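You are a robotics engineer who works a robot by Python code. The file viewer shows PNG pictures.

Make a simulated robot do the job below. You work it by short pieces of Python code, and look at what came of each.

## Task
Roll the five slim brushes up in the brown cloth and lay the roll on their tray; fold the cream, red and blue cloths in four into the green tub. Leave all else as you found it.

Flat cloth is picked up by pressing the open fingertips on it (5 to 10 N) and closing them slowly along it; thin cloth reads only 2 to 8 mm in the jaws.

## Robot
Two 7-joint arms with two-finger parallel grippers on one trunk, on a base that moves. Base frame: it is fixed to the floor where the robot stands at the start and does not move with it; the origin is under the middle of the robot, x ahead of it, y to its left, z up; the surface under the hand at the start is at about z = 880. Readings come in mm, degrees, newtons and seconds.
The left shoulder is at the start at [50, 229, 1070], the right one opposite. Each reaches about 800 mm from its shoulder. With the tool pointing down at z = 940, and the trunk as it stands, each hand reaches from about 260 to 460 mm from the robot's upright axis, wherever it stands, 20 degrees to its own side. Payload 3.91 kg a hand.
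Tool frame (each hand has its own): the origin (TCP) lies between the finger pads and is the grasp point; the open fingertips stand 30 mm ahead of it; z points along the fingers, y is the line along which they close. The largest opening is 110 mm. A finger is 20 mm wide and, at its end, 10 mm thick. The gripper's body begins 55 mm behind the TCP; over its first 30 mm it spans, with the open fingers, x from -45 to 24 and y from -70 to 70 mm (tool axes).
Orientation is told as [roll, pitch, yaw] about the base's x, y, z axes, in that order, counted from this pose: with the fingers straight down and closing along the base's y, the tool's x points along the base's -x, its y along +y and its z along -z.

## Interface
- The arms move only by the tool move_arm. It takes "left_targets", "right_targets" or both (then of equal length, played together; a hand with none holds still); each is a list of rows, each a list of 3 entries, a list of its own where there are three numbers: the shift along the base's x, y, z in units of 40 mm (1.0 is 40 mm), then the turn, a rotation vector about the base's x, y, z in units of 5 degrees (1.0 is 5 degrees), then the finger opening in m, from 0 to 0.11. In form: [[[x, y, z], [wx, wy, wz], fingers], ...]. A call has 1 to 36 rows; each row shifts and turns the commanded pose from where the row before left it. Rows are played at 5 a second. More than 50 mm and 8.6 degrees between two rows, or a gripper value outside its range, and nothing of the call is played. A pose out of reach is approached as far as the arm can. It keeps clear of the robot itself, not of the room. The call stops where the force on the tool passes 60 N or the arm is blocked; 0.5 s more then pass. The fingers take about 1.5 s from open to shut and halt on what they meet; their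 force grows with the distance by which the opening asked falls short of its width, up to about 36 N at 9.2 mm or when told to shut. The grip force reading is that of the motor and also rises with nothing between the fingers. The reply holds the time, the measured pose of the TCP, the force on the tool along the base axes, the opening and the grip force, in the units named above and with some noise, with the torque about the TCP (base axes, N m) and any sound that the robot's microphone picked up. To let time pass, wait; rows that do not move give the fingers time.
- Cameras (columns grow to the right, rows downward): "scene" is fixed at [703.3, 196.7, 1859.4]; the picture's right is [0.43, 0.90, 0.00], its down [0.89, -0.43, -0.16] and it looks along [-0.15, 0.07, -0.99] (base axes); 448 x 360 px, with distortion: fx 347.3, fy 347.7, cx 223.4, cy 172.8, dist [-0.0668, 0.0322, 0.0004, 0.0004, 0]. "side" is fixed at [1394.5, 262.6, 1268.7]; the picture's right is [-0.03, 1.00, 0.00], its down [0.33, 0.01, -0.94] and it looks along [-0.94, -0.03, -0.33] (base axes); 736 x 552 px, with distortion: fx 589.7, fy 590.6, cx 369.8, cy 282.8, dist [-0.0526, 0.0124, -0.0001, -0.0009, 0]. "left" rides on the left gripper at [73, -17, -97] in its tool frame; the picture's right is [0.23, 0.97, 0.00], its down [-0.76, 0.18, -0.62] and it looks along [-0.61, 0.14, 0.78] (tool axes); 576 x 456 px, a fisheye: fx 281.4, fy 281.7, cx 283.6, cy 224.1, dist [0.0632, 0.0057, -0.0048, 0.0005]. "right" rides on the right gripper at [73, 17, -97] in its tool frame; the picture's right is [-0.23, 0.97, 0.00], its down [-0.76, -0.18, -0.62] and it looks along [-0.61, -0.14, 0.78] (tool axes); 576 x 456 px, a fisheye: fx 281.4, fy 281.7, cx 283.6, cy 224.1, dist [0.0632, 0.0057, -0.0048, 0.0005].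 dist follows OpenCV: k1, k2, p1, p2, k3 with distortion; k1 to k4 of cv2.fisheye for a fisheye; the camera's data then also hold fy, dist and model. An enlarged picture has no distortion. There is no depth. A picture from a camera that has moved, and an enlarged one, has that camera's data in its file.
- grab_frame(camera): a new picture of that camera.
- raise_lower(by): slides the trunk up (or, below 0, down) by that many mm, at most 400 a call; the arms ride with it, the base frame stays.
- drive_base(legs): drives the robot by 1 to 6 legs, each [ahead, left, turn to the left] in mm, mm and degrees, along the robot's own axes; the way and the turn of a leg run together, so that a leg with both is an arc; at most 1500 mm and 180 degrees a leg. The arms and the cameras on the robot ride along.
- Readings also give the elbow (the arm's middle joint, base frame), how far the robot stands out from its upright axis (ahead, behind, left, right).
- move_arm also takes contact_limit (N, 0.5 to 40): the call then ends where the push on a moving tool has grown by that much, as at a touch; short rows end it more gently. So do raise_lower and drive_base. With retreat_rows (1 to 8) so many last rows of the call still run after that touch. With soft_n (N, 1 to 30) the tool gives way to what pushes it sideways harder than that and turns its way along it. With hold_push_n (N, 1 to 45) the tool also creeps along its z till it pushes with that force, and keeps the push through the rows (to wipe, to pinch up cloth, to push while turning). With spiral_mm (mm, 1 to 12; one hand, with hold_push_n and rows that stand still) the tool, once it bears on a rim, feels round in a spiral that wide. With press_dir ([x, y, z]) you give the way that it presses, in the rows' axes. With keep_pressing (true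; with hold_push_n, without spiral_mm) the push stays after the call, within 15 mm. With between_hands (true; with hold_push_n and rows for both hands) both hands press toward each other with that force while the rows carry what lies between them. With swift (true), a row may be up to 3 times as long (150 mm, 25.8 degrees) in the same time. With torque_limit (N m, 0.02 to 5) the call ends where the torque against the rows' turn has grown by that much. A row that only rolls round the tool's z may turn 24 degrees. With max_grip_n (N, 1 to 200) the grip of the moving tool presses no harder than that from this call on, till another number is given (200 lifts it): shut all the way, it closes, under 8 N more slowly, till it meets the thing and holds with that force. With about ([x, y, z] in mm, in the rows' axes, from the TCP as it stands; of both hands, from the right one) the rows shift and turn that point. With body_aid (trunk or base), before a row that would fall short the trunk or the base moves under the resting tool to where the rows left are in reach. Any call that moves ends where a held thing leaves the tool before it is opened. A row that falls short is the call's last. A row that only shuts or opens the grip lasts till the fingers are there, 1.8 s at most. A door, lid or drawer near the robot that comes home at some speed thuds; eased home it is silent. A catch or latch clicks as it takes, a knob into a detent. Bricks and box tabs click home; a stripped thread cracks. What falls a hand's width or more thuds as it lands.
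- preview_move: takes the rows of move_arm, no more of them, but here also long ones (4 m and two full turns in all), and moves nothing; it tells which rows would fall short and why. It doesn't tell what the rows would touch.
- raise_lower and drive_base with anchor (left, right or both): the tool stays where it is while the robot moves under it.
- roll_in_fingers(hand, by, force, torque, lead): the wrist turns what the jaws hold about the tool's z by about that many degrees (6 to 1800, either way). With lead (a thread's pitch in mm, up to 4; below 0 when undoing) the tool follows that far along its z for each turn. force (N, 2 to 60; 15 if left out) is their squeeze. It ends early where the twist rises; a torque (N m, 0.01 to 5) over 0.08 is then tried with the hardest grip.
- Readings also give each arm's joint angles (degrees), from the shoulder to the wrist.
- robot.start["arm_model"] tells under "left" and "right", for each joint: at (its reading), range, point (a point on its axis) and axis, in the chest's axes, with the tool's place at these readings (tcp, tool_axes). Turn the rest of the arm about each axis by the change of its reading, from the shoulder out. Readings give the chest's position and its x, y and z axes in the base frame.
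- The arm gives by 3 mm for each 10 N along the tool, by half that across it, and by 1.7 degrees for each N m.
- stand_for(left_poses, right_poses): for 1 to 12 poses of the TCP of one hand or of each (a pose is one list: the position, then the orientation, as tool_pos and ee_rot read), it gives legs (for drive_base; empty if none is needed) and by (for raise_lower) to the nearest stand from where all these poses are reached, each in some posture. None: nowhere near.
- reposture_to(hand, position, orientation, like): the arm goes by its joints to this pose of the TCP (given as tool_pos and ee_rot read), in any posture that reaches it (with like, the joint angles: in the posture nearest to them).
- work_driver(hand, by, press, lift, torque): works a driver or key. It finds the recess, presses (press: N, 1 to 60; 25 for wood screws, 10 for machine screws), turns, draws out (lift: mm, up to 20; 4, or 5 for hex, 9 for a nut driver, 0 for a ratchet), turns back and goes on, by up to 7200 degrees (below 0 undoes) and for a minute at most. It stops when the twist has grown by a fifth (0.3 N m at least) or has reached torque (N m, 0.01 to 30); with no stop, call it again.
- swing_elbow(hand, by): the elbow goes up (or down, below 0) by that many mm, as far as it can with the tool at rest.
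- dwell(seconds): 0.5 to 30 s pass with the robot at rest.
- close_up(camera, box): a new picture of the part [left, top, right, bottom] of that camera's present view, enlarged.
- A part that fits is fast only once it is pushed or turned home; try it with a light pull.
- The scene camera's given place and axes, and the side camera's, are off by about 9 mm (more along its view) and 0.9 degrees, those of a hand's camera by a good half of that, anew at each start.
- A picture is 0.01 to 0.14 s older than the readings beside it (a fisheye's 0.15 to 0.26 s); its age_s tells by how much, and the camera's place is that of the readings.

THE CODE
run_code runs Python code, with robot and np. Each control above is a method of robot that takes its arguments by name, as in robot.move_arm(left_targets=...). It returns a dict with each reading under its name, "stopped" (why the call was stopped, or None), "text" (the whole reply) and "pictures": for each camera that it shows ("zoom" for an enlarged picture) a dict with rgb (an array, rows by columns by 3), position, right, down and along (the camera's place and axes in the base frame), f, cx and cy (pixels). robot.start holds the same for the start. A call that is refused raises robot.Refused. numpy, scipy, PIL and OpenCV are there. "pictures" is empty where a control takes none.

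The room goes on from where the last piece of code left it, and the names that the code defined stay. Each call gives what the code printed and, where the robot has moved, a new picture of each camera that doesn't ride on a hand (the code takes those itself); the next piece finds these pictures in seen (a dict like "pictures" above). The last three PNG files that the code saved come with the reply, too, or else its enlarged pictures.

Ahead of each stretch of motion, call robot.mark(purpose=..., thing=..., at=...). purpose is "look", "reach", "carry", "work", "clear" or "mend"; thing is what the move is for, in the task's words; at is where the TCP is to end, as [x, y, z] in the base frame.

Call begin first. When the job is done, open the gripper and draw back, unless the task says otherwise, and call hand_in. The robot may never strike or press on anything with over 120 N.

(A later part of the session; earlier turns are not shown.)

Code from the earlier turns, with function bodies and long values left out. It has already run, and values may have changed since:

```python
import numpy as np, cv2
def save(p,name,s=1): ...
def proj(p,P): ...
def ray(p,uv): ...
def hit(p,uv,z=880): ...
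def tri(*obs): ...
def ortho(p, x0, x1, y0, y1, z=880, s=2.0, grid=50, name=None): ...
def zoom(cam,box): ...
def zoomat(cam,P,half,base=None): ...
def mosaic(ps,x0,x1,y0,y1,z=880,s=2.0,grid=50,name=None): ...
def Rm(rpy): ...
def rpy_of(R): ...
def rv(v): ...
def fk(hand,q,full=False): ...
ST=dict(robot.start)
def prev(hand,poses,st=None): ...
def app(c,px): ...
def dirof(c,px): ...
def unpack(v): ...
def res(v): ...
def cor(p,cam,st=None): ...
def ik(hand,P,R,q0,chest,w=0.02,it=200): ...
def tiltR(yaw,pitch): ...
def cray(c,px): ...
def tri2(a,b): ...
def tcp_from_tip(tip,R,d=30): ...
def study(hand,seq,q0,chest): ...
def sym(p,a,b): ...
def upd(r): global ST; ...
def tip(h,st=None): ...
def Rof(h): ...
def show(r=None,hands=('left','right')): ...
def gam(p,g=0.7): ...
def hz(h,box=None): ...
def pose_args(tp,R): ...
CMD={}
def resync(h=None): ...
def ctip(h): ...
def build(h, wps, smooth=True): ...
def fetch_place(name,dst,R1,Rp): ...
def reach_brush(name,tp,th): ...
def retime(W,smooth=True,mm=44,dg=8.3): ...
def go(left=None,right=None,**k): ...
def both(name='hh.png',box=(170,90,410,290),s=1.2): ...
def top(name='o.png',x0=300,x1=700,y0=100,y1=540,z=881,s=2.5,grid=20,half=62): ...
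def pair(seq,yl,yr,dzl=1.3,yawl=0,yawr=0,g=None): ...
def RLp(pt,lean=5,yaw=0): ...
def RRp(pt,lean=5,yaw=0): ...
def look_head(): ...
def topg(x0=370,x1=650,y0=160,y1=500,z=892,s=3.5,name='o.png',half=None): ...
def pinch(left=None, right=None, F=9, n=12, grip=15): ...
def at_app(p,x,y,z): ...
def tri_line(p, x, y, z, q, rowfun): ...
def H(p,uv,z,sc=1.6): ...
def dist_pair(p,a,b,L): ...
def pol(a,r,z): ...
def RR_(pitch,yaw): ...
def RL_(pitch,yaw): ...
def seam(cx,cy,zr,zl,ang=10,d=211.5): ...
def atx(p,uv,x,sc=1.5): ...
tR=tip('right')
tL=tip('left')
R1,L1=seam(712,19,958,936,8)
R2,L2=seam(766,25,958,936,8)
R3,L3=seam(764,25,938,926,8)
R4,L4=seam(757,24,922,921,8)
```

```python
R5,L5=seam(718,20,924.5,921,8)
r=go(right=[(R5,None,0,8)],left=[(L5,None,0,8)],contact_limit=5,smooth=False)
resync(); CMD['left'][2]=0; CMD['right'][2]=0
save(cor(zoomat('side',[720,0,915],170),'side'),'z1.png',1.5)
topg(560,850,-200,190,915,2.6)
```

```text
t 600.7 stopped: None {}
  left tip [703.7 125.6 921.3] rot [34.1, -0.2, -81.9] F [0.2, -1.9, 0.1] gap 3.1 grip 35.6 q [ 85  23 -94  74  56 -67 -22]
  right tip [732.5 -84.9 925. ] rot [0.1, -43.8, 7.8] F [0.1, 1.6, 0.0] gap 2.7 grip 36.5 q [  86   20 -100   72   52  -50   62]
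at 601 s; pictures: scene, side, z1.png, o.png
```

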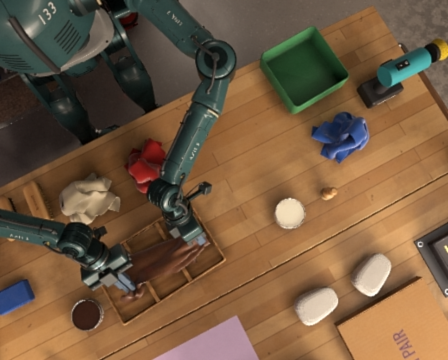

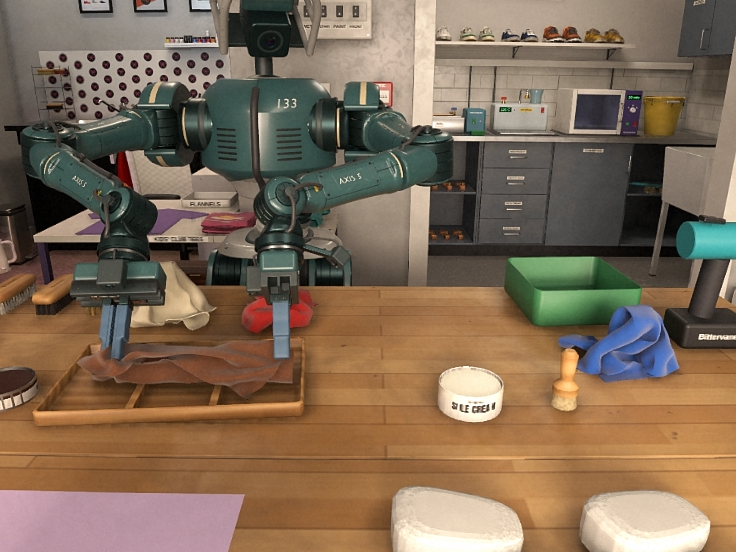

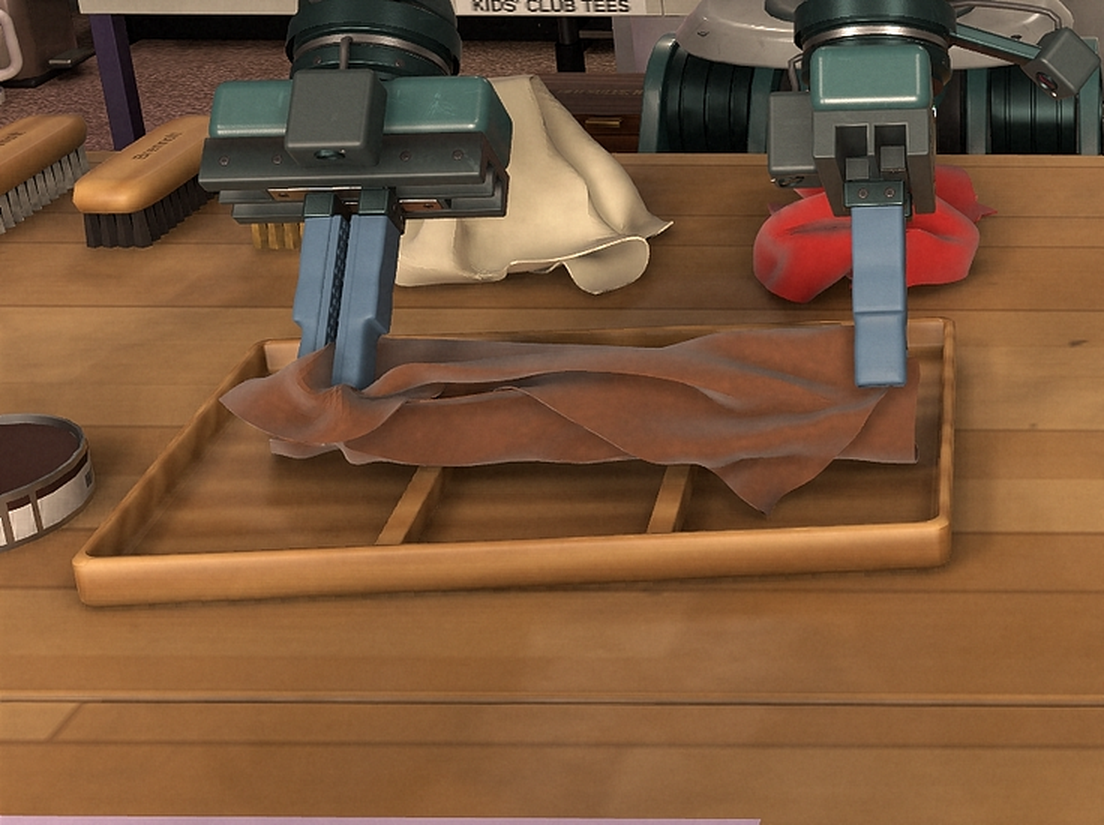

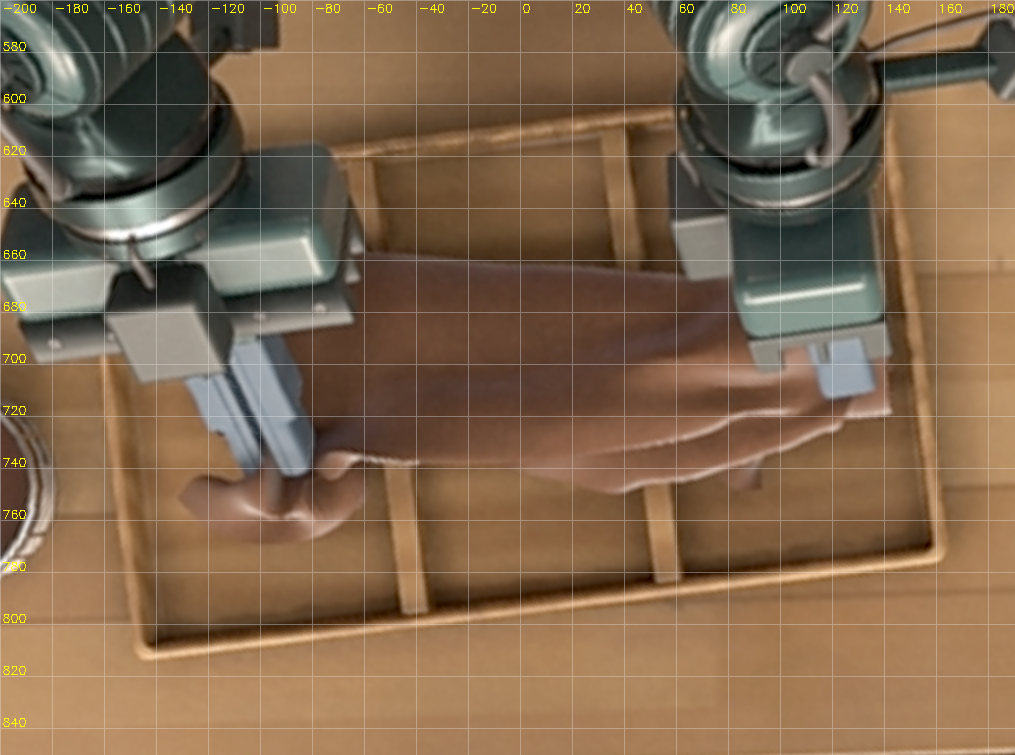

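```python
robot.mark(purpose='work', thing='roll', at=[640,118,950])
r=go(right=[((701,-88,927),RR_(-36,12),0,7)],left=[((654,117,915),RL_(-18,12),0,7)])
r=go(left=[((660,118,914),None,22,2),((668,128,962),RL_(-18,12),24,4)])
save(cor(zoomat('side',[690,20,915],170),'side'),'z1.png',1.5)
topg(560,850,-200,190,905,2.6)
save(hz('left'),'a.png',2)
```

```text
t 603.6 stopped: None {}
  left tip [654.9 116.5 915.9] rot [18.3, -0.2, -78.5] F [0.4, -0.5, 0.5] gap 3.1 grip 35.4 q [ 85  22 -90  73  70 -78 -26]
  right tip [701.2 -88.2 927. ] rot [0.0, -36.2, 12.0] F [0.3, 0.6, -0.1] gap 2.7 grip 36.1 q [  89   23 -100   76   63  -54   53]
t 605.3 stopped: None {}
  left tip [668.3 128.  961.8] rot [18.0, 0.0, -78.4] F [-0.4, 0.3, -0.2] gap 21.9 grip 0.0 q [ 90  22 -90  69  75 -81 -30]
at 605 s; pictures: scene, side, z1.png, o.png, a.png
```

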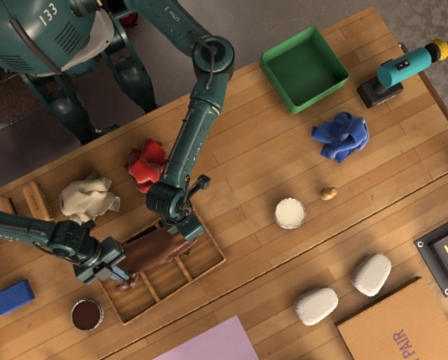

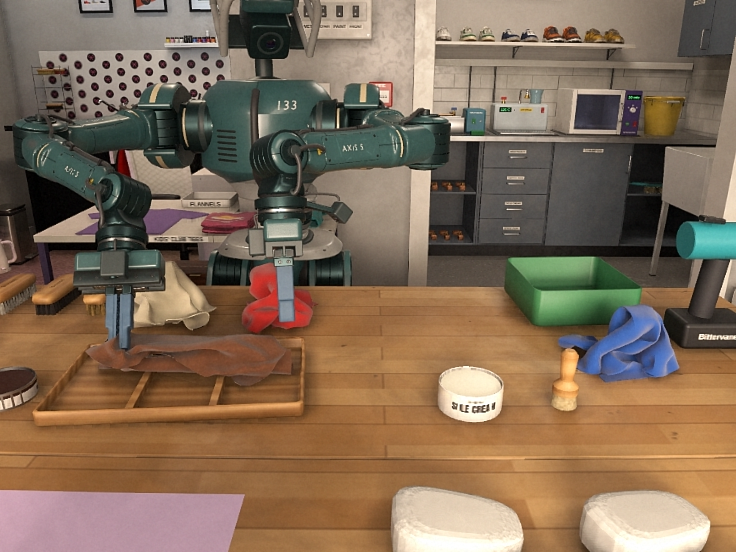

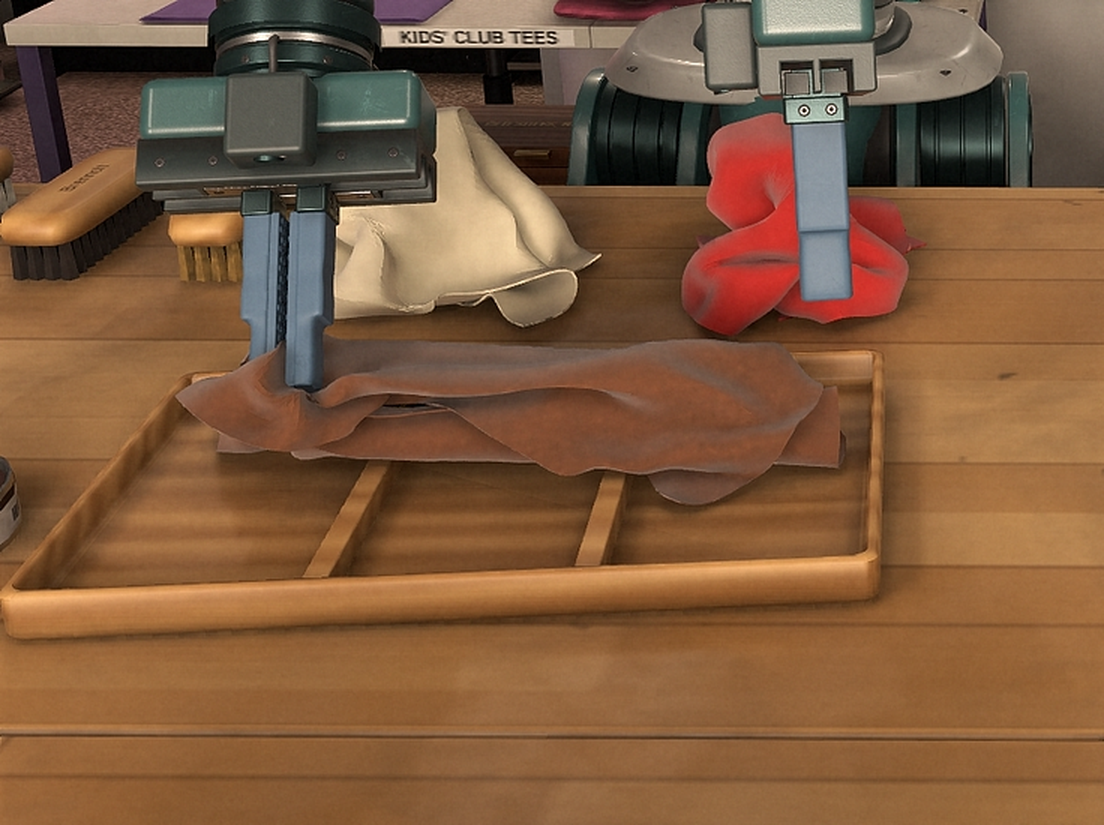

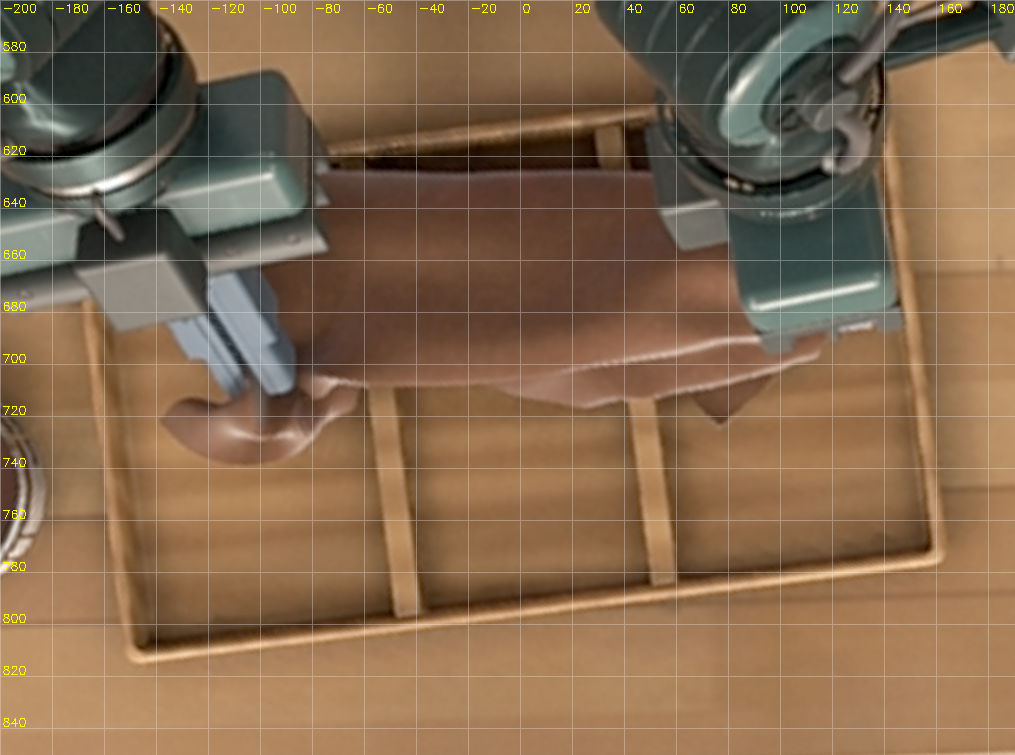

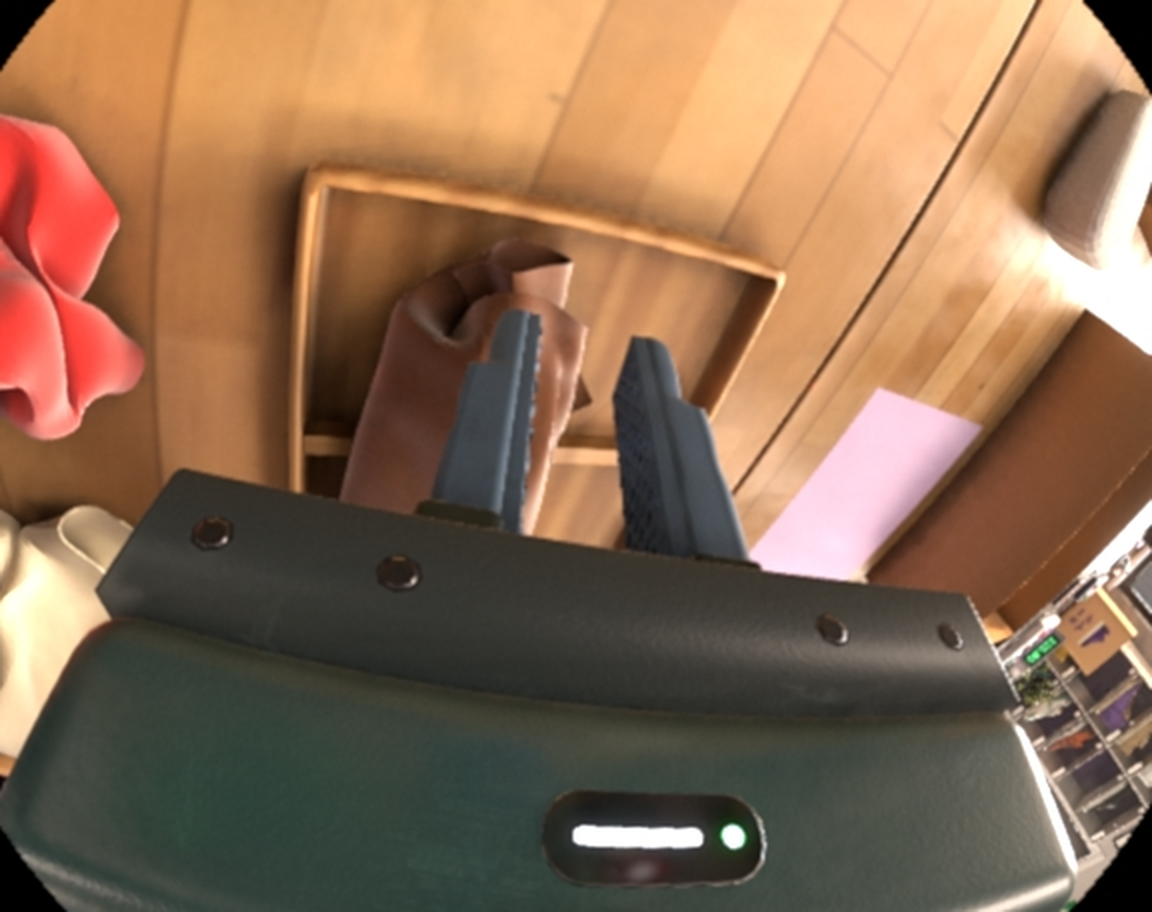

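```python
p=hz('left',[170,95,330,255]); save(p,'a.png',1.6)
save(cor(zoomat('side',[690,85,910],70),'side'),'z1.png',1.5)
topg(590,790,0,170,900,5)
```

```text
at 605 s; pictures: a.png, z1.png, o.png
```

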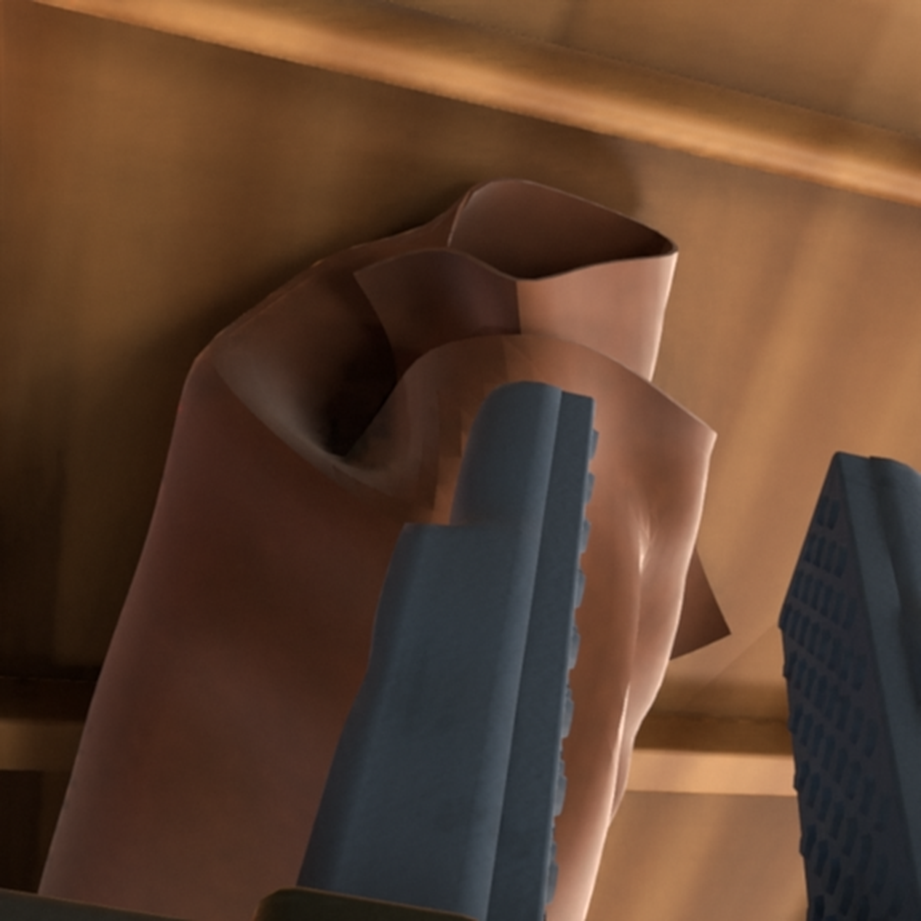

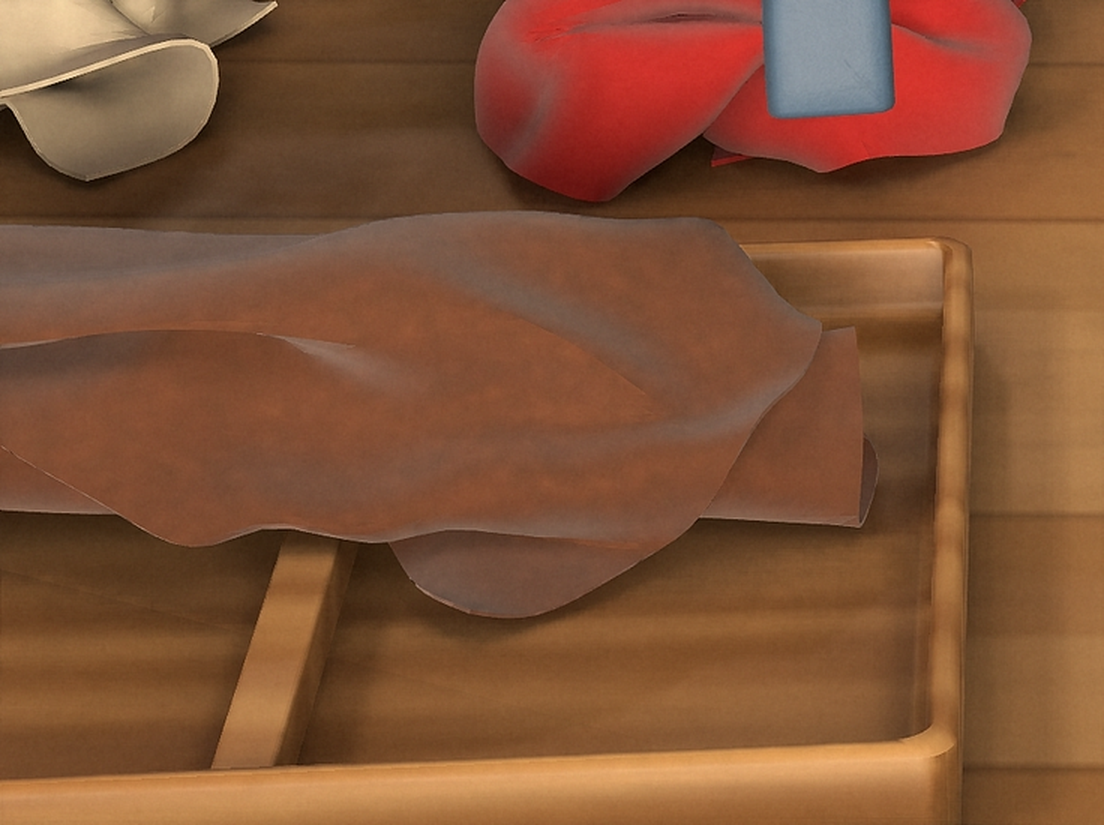

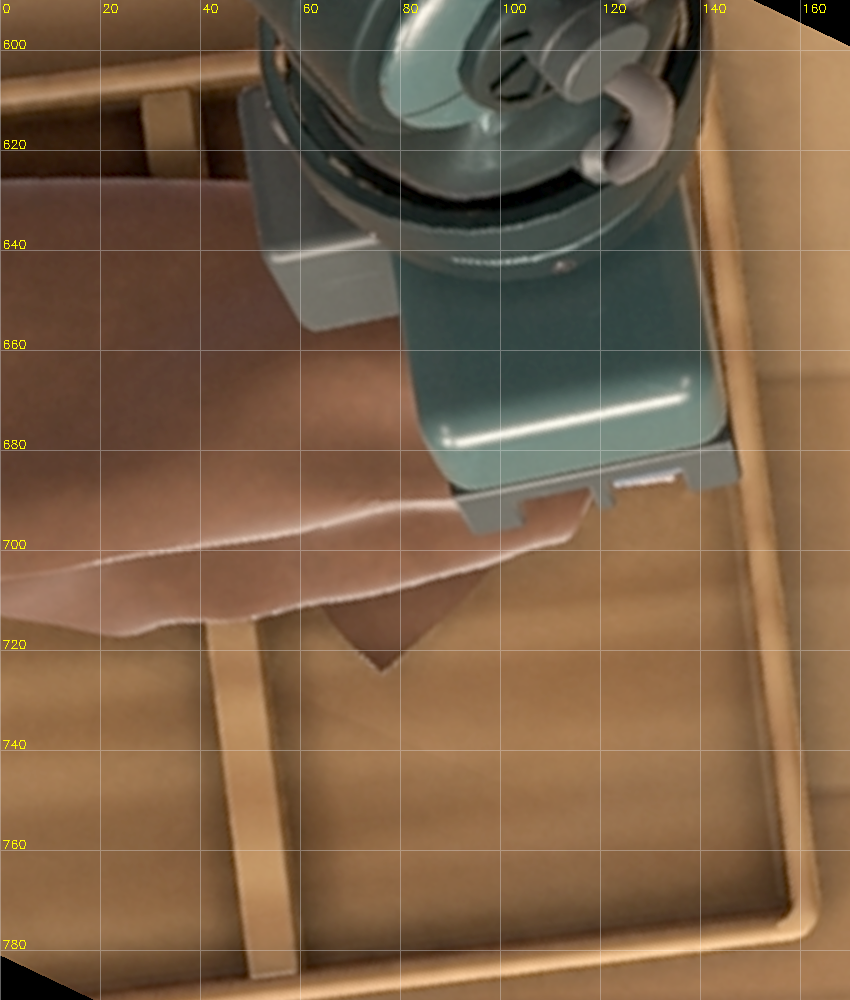

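```python
resync(); CMD['right'][2]=0; CMD['left'][2]=22
robot.mark(purpose='reach', thing='brown cloth', at=[709,83,917])
Rc=rv([0,0,8])@tiltR(0,-18)
r=go(left=[((724,86,935),Rc,40,11)])
p=hz('left',[170,70,420,290]); save(p,'a.png',1.6)
mosaic([p],670,790,30,150,887,6,10,'m.png')
```

```text
t 608.6 stopped: None {}
  left tip [723.7  85.4 935.3] rot [0.4, -17.8, 8.0] F [-0.1, 0.6, -0.1] gap 40.5 grip 0.0 q [ 84   4 -81  39  67 -78  43]
at 609 s; pictures: scene, side, a.png, m.png
```

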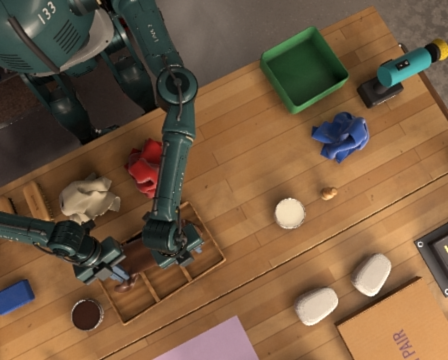

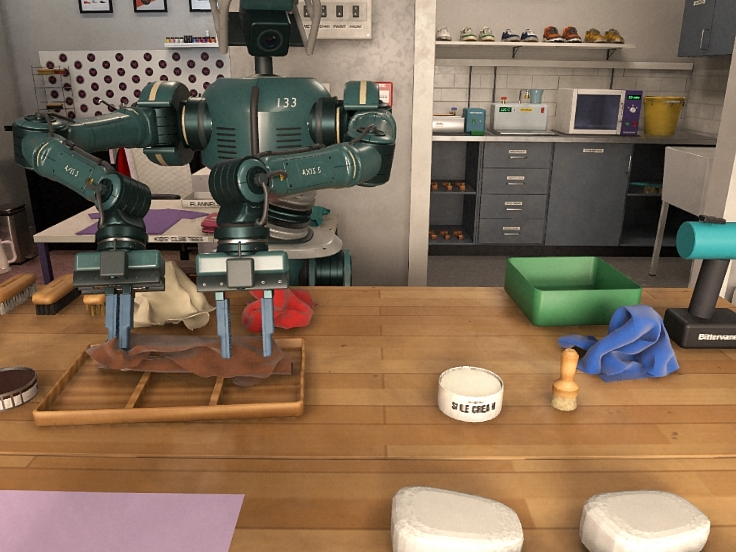

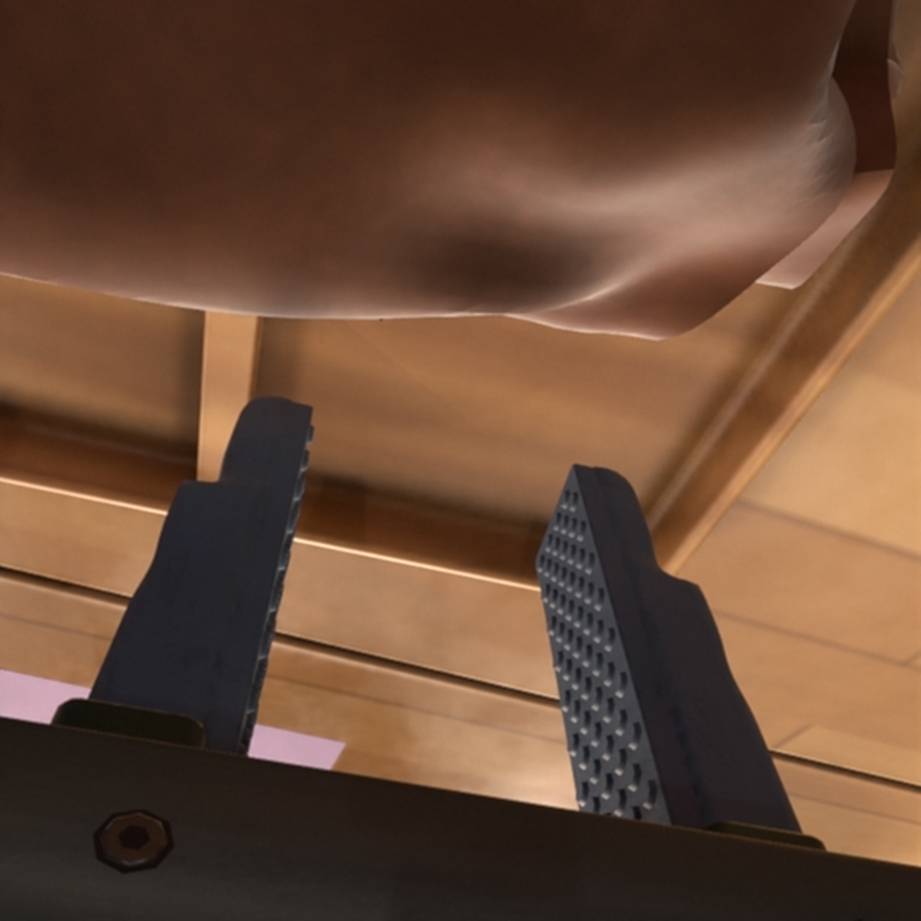

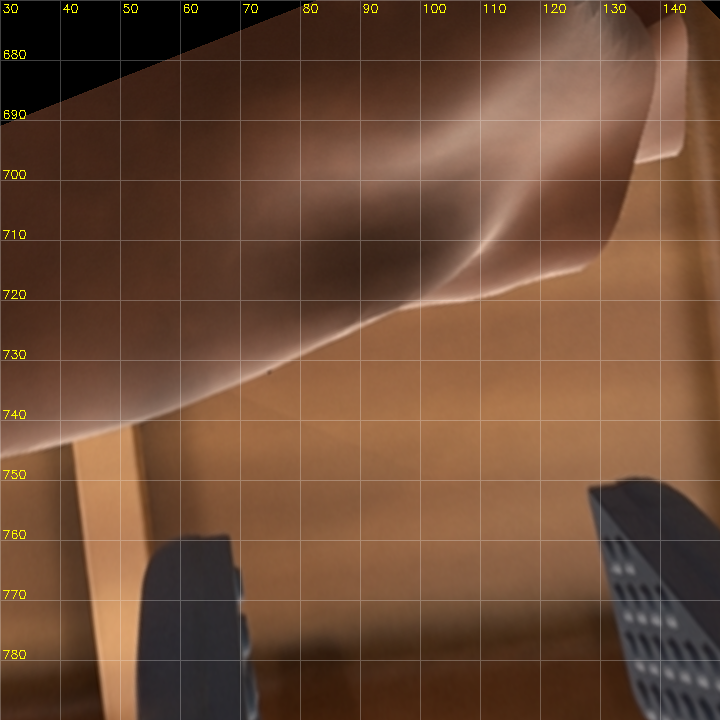

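```python
r=go(left=[((724,83,905),Rc,37,3)])
r=go(left=[((719,82,887),Rc,37,3)],contact_limit=2.5)
resync('left'); CMD['left'][2]=37
t=tip('left')
r=go(left=[((t[0],80,t[2]+0.5),None,0,1)])
save(cor(zoomat('side',[700,70,910],90),'side'),'z1.png',1.5)
```

```text
t 609.8 stopped: None {}
  left tip [723.9  82.8 905.1] rot [0.4, -17.9, 7.9] F [-0.2, 0.4, 0.0] gap 37.4 grip 0.1 q [ 82   3 -81  37  66 -75  43]
t 611.3 stopped: stopped in row 3 (left hand): the force on the tool changed by as much as was asked; the commanded pose now lies on the row's line, as far along as the tool got {}
  left tip [720.   82.5 890.6] rot [0.4, -17.9, 8.0] F [-0.3, 0.7, 0.6] gap 37.4 grip 0.0 q [ 80   4 -81  38  65 -74  44]
t 612.2 stopped: None {}
  left tip [719.7  79.4 891.2] rot [0.4, -17.9, 7.9] F [-0.2, 0.6, 0.3] gap 7.5 grip 0.2 q [ 80   3 -81  38  65 -74  44]
at 612 s; pictures: scene, side, z1.png
```

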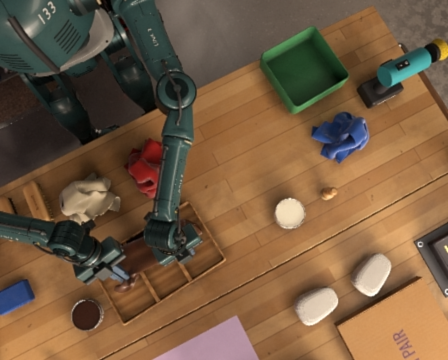

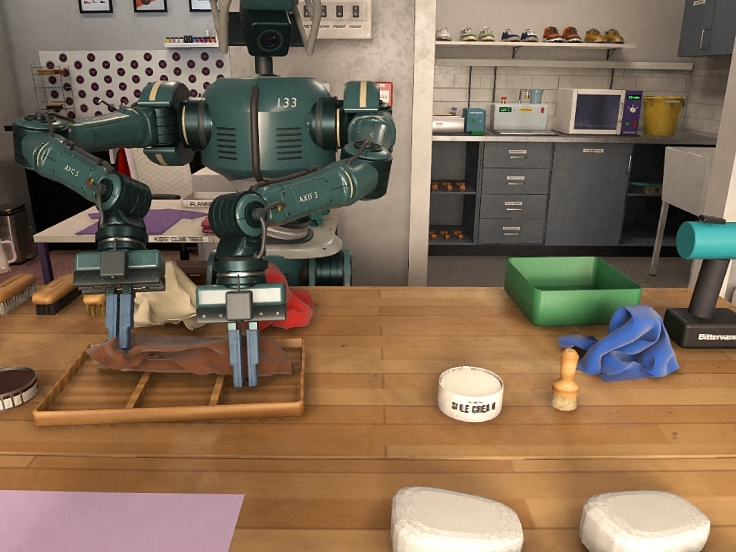

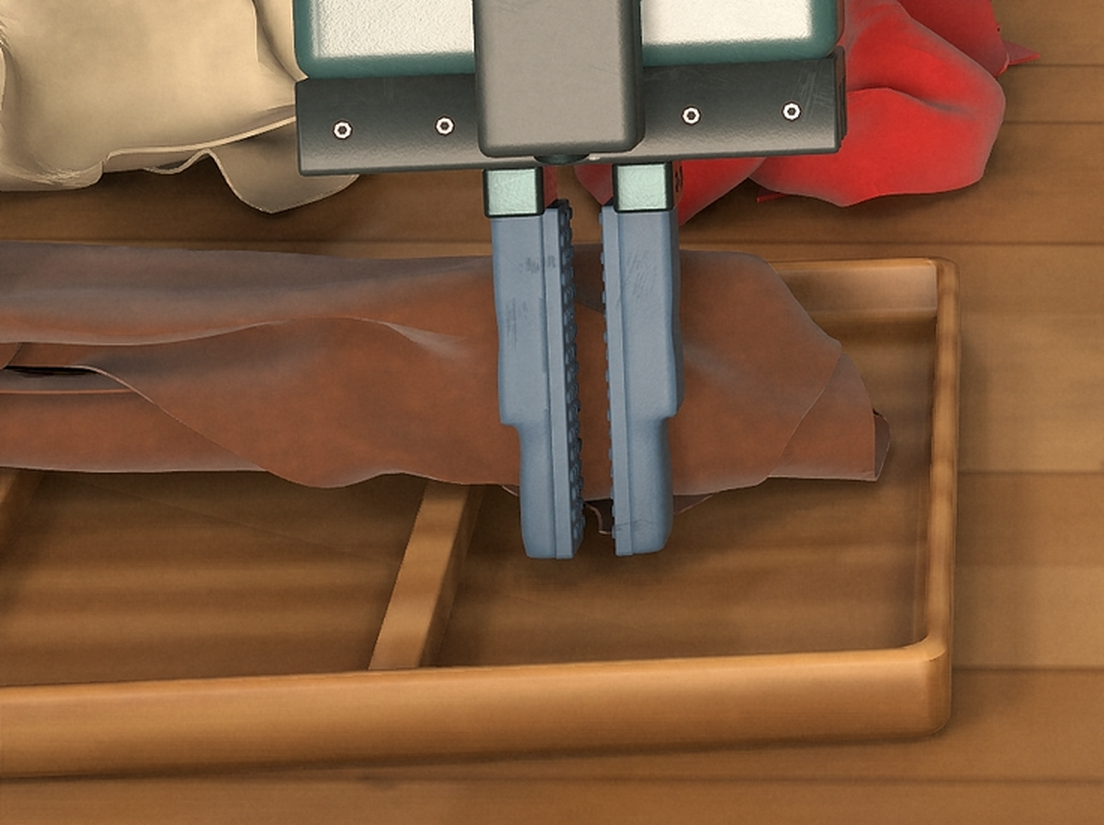

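```python
r=robot.dwell(seconds=0.5); upd(r); print(ST['left_finger_gap'],ST['left_grasp_force'])
if ST['left_finger_gap']>0.4:
    robot.mark(purpose='work', thing='brown cloth', at=[755,118,942])
    r=go(left=[((738,92,908),rv([0,0,14])@tiltR(0,-26),0,4),((768,120,916),rv([0,0,20])@tiltR(0,-34),0,6)])
save(cor(zoomat('side',[700,20,915],170),'side'),'z1.png',1.5)
topg(560,850,-200,190,905,2.6)
```

```text
1.4 17.9
t 615.2 stopped: None {}
  left tip [767.8 119.6 915.2] rot [-0.4, -33.8, 20.0] F [-0.1, 0.1, -0.3] gap 1.2 grip 17.4 q [ 81   5 -85  40  52 -67  62]
at 615 s; pictures: scene, side, z1.png, o.png
```

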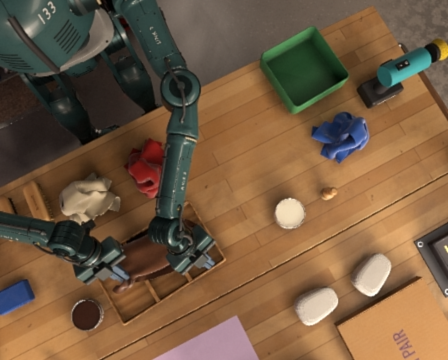

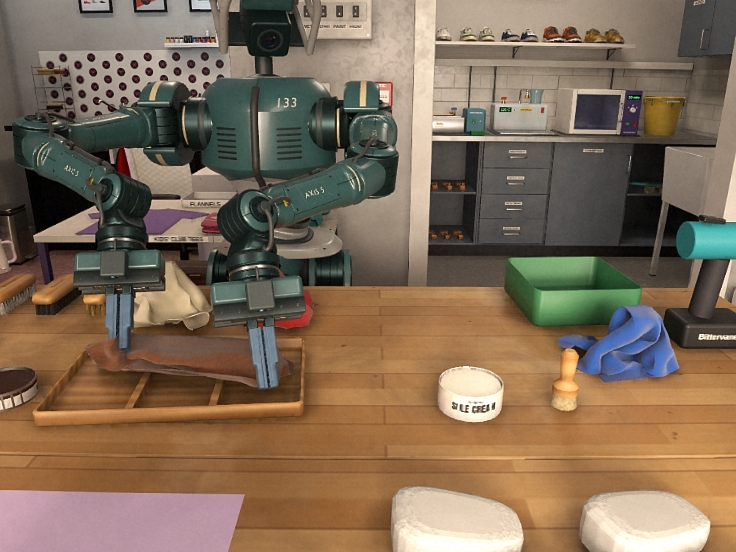

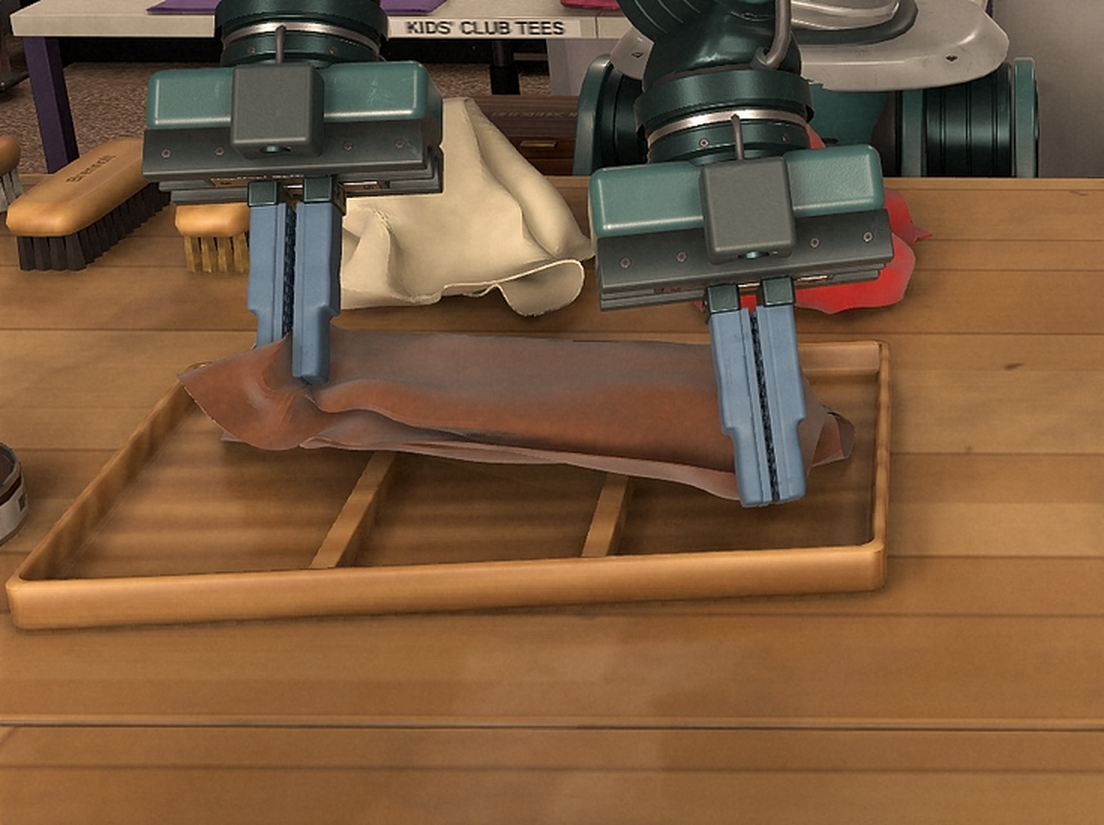

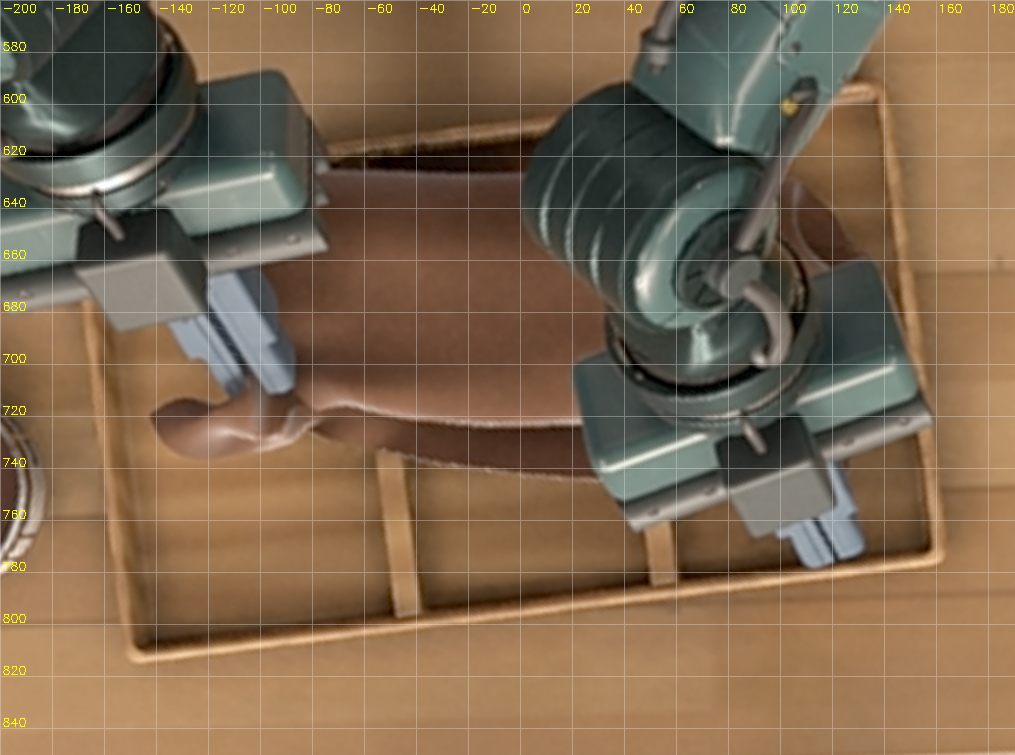

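```python
save(cor(zoomat('side',[720,-50,915],80),'side'),'z1.png',1.5)
save(cor(zoomat('side',[730,70,910],80),'side'),'z2.png',1.5)
save(hz('left'),'a.png',2)
```

```text
at 615 s; pictures: z1.png, z2.png, a.png
```

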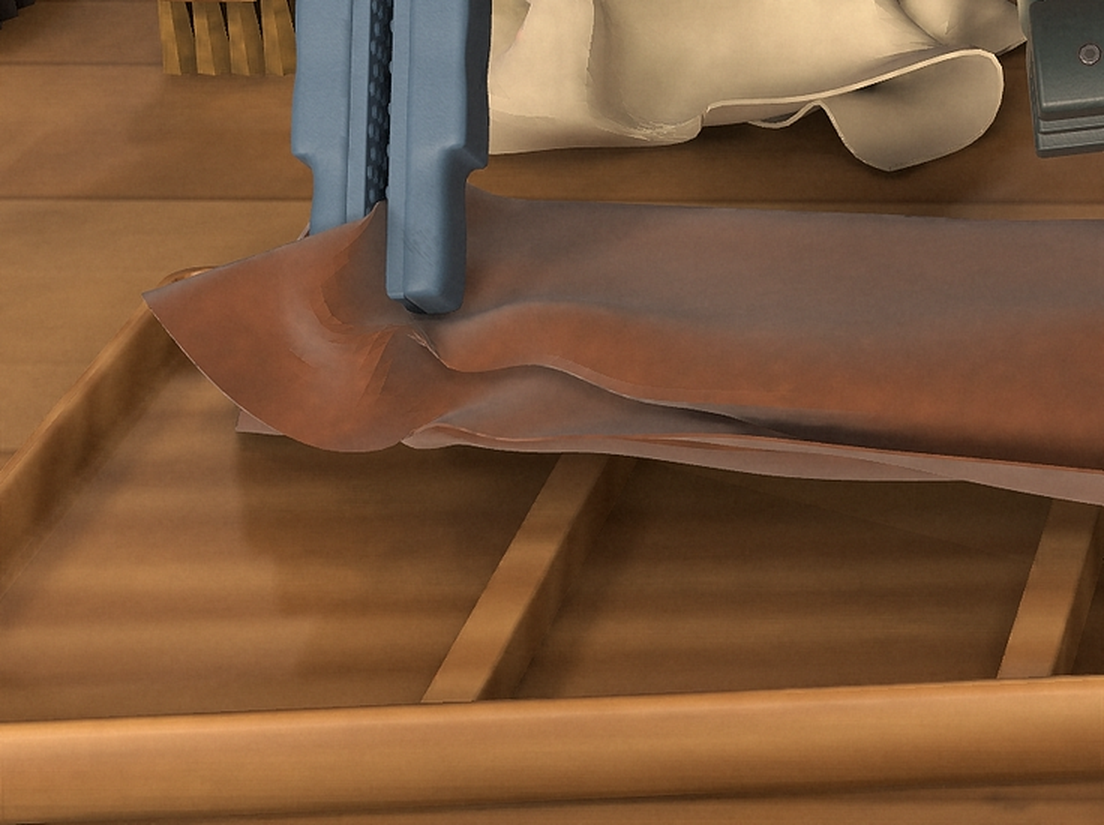

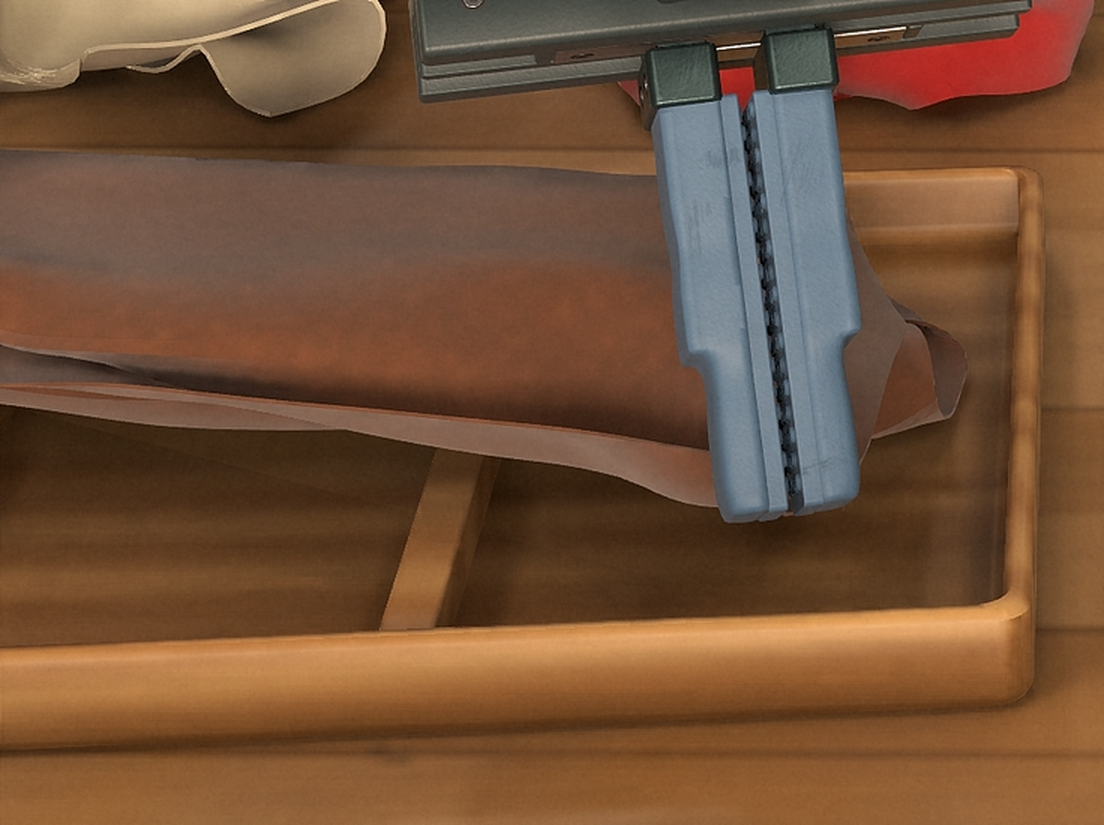

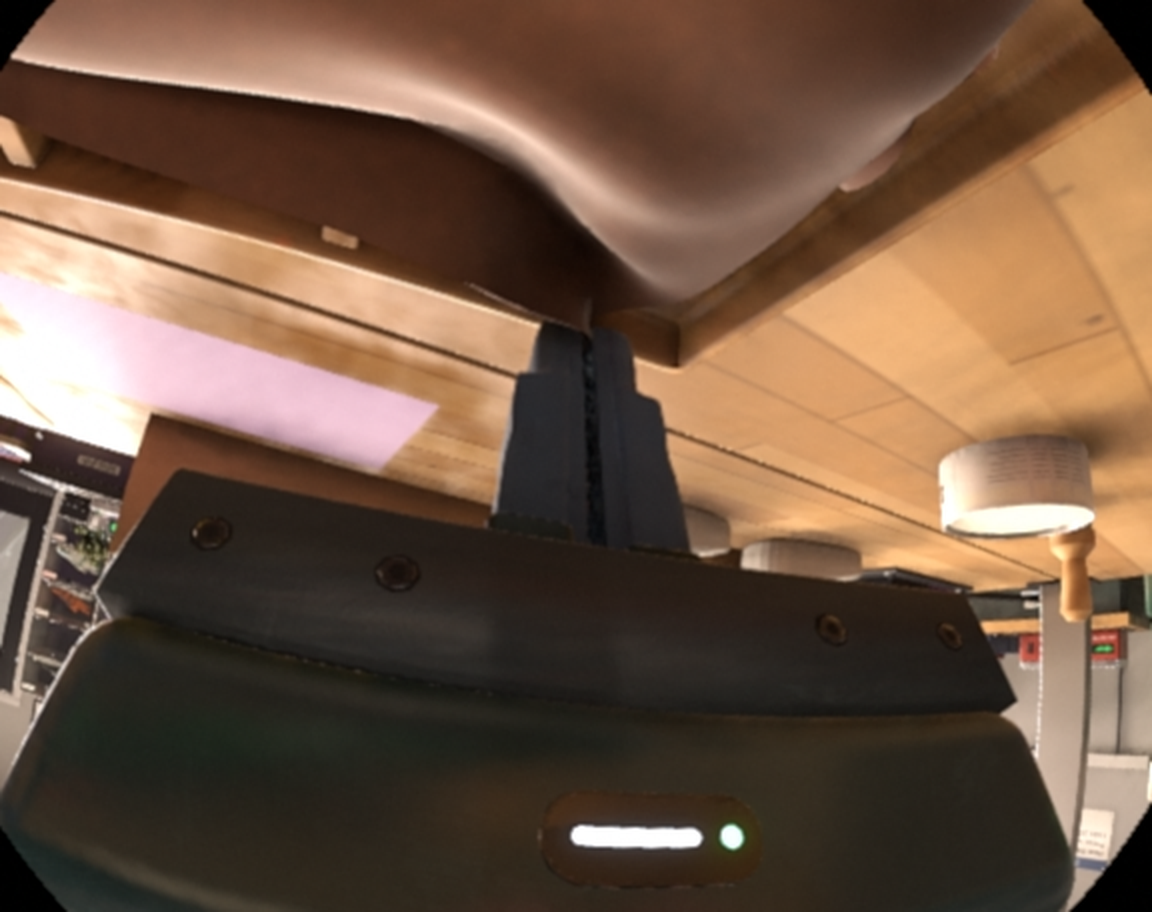

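```python
r=go(left=[((757,126,900),rv([0,0,14])@tiltR(0,-30),0,3),((757,126,900),None,20,2)])
robot.mark(purpose='reach', thing='roll', at=[655,118,920])
r=go(left=[((735,128,945),rv([0,0,-10])@tiltR(0,-24),30,4),((668,120,950),RL_(-12,10),56,9)])
save(cor(zoomat('side',[700,20,915],170),'side'),'z1.png',1.5)
p=hz('left',[150,70,400,290]); save(p,'a.png',1.6)
topg(560,850,-200,190,905,2.6)
```

```text
t 617.7 stopped: None {}
  left tip [756.9 126.2 899.2] rot [-0.2, -30.1, 14.1] F [0.0, 0.2, 0.0] gap 20.2 grip 0.1 q [ 79   9 -83  44  55 -67  54]
t 621.0 stopped: None {}
  left tip [667.6 119.8 949.4] rot [11.8, -0.1, -80.0] F [-0.1, 0.8, 0.2] gap 56.3 grip 0.0 q [ 86  18 -84  61  76 -85 -37]
at 622 s; pictures: scene, side, z1.png, a.png, o.png
```

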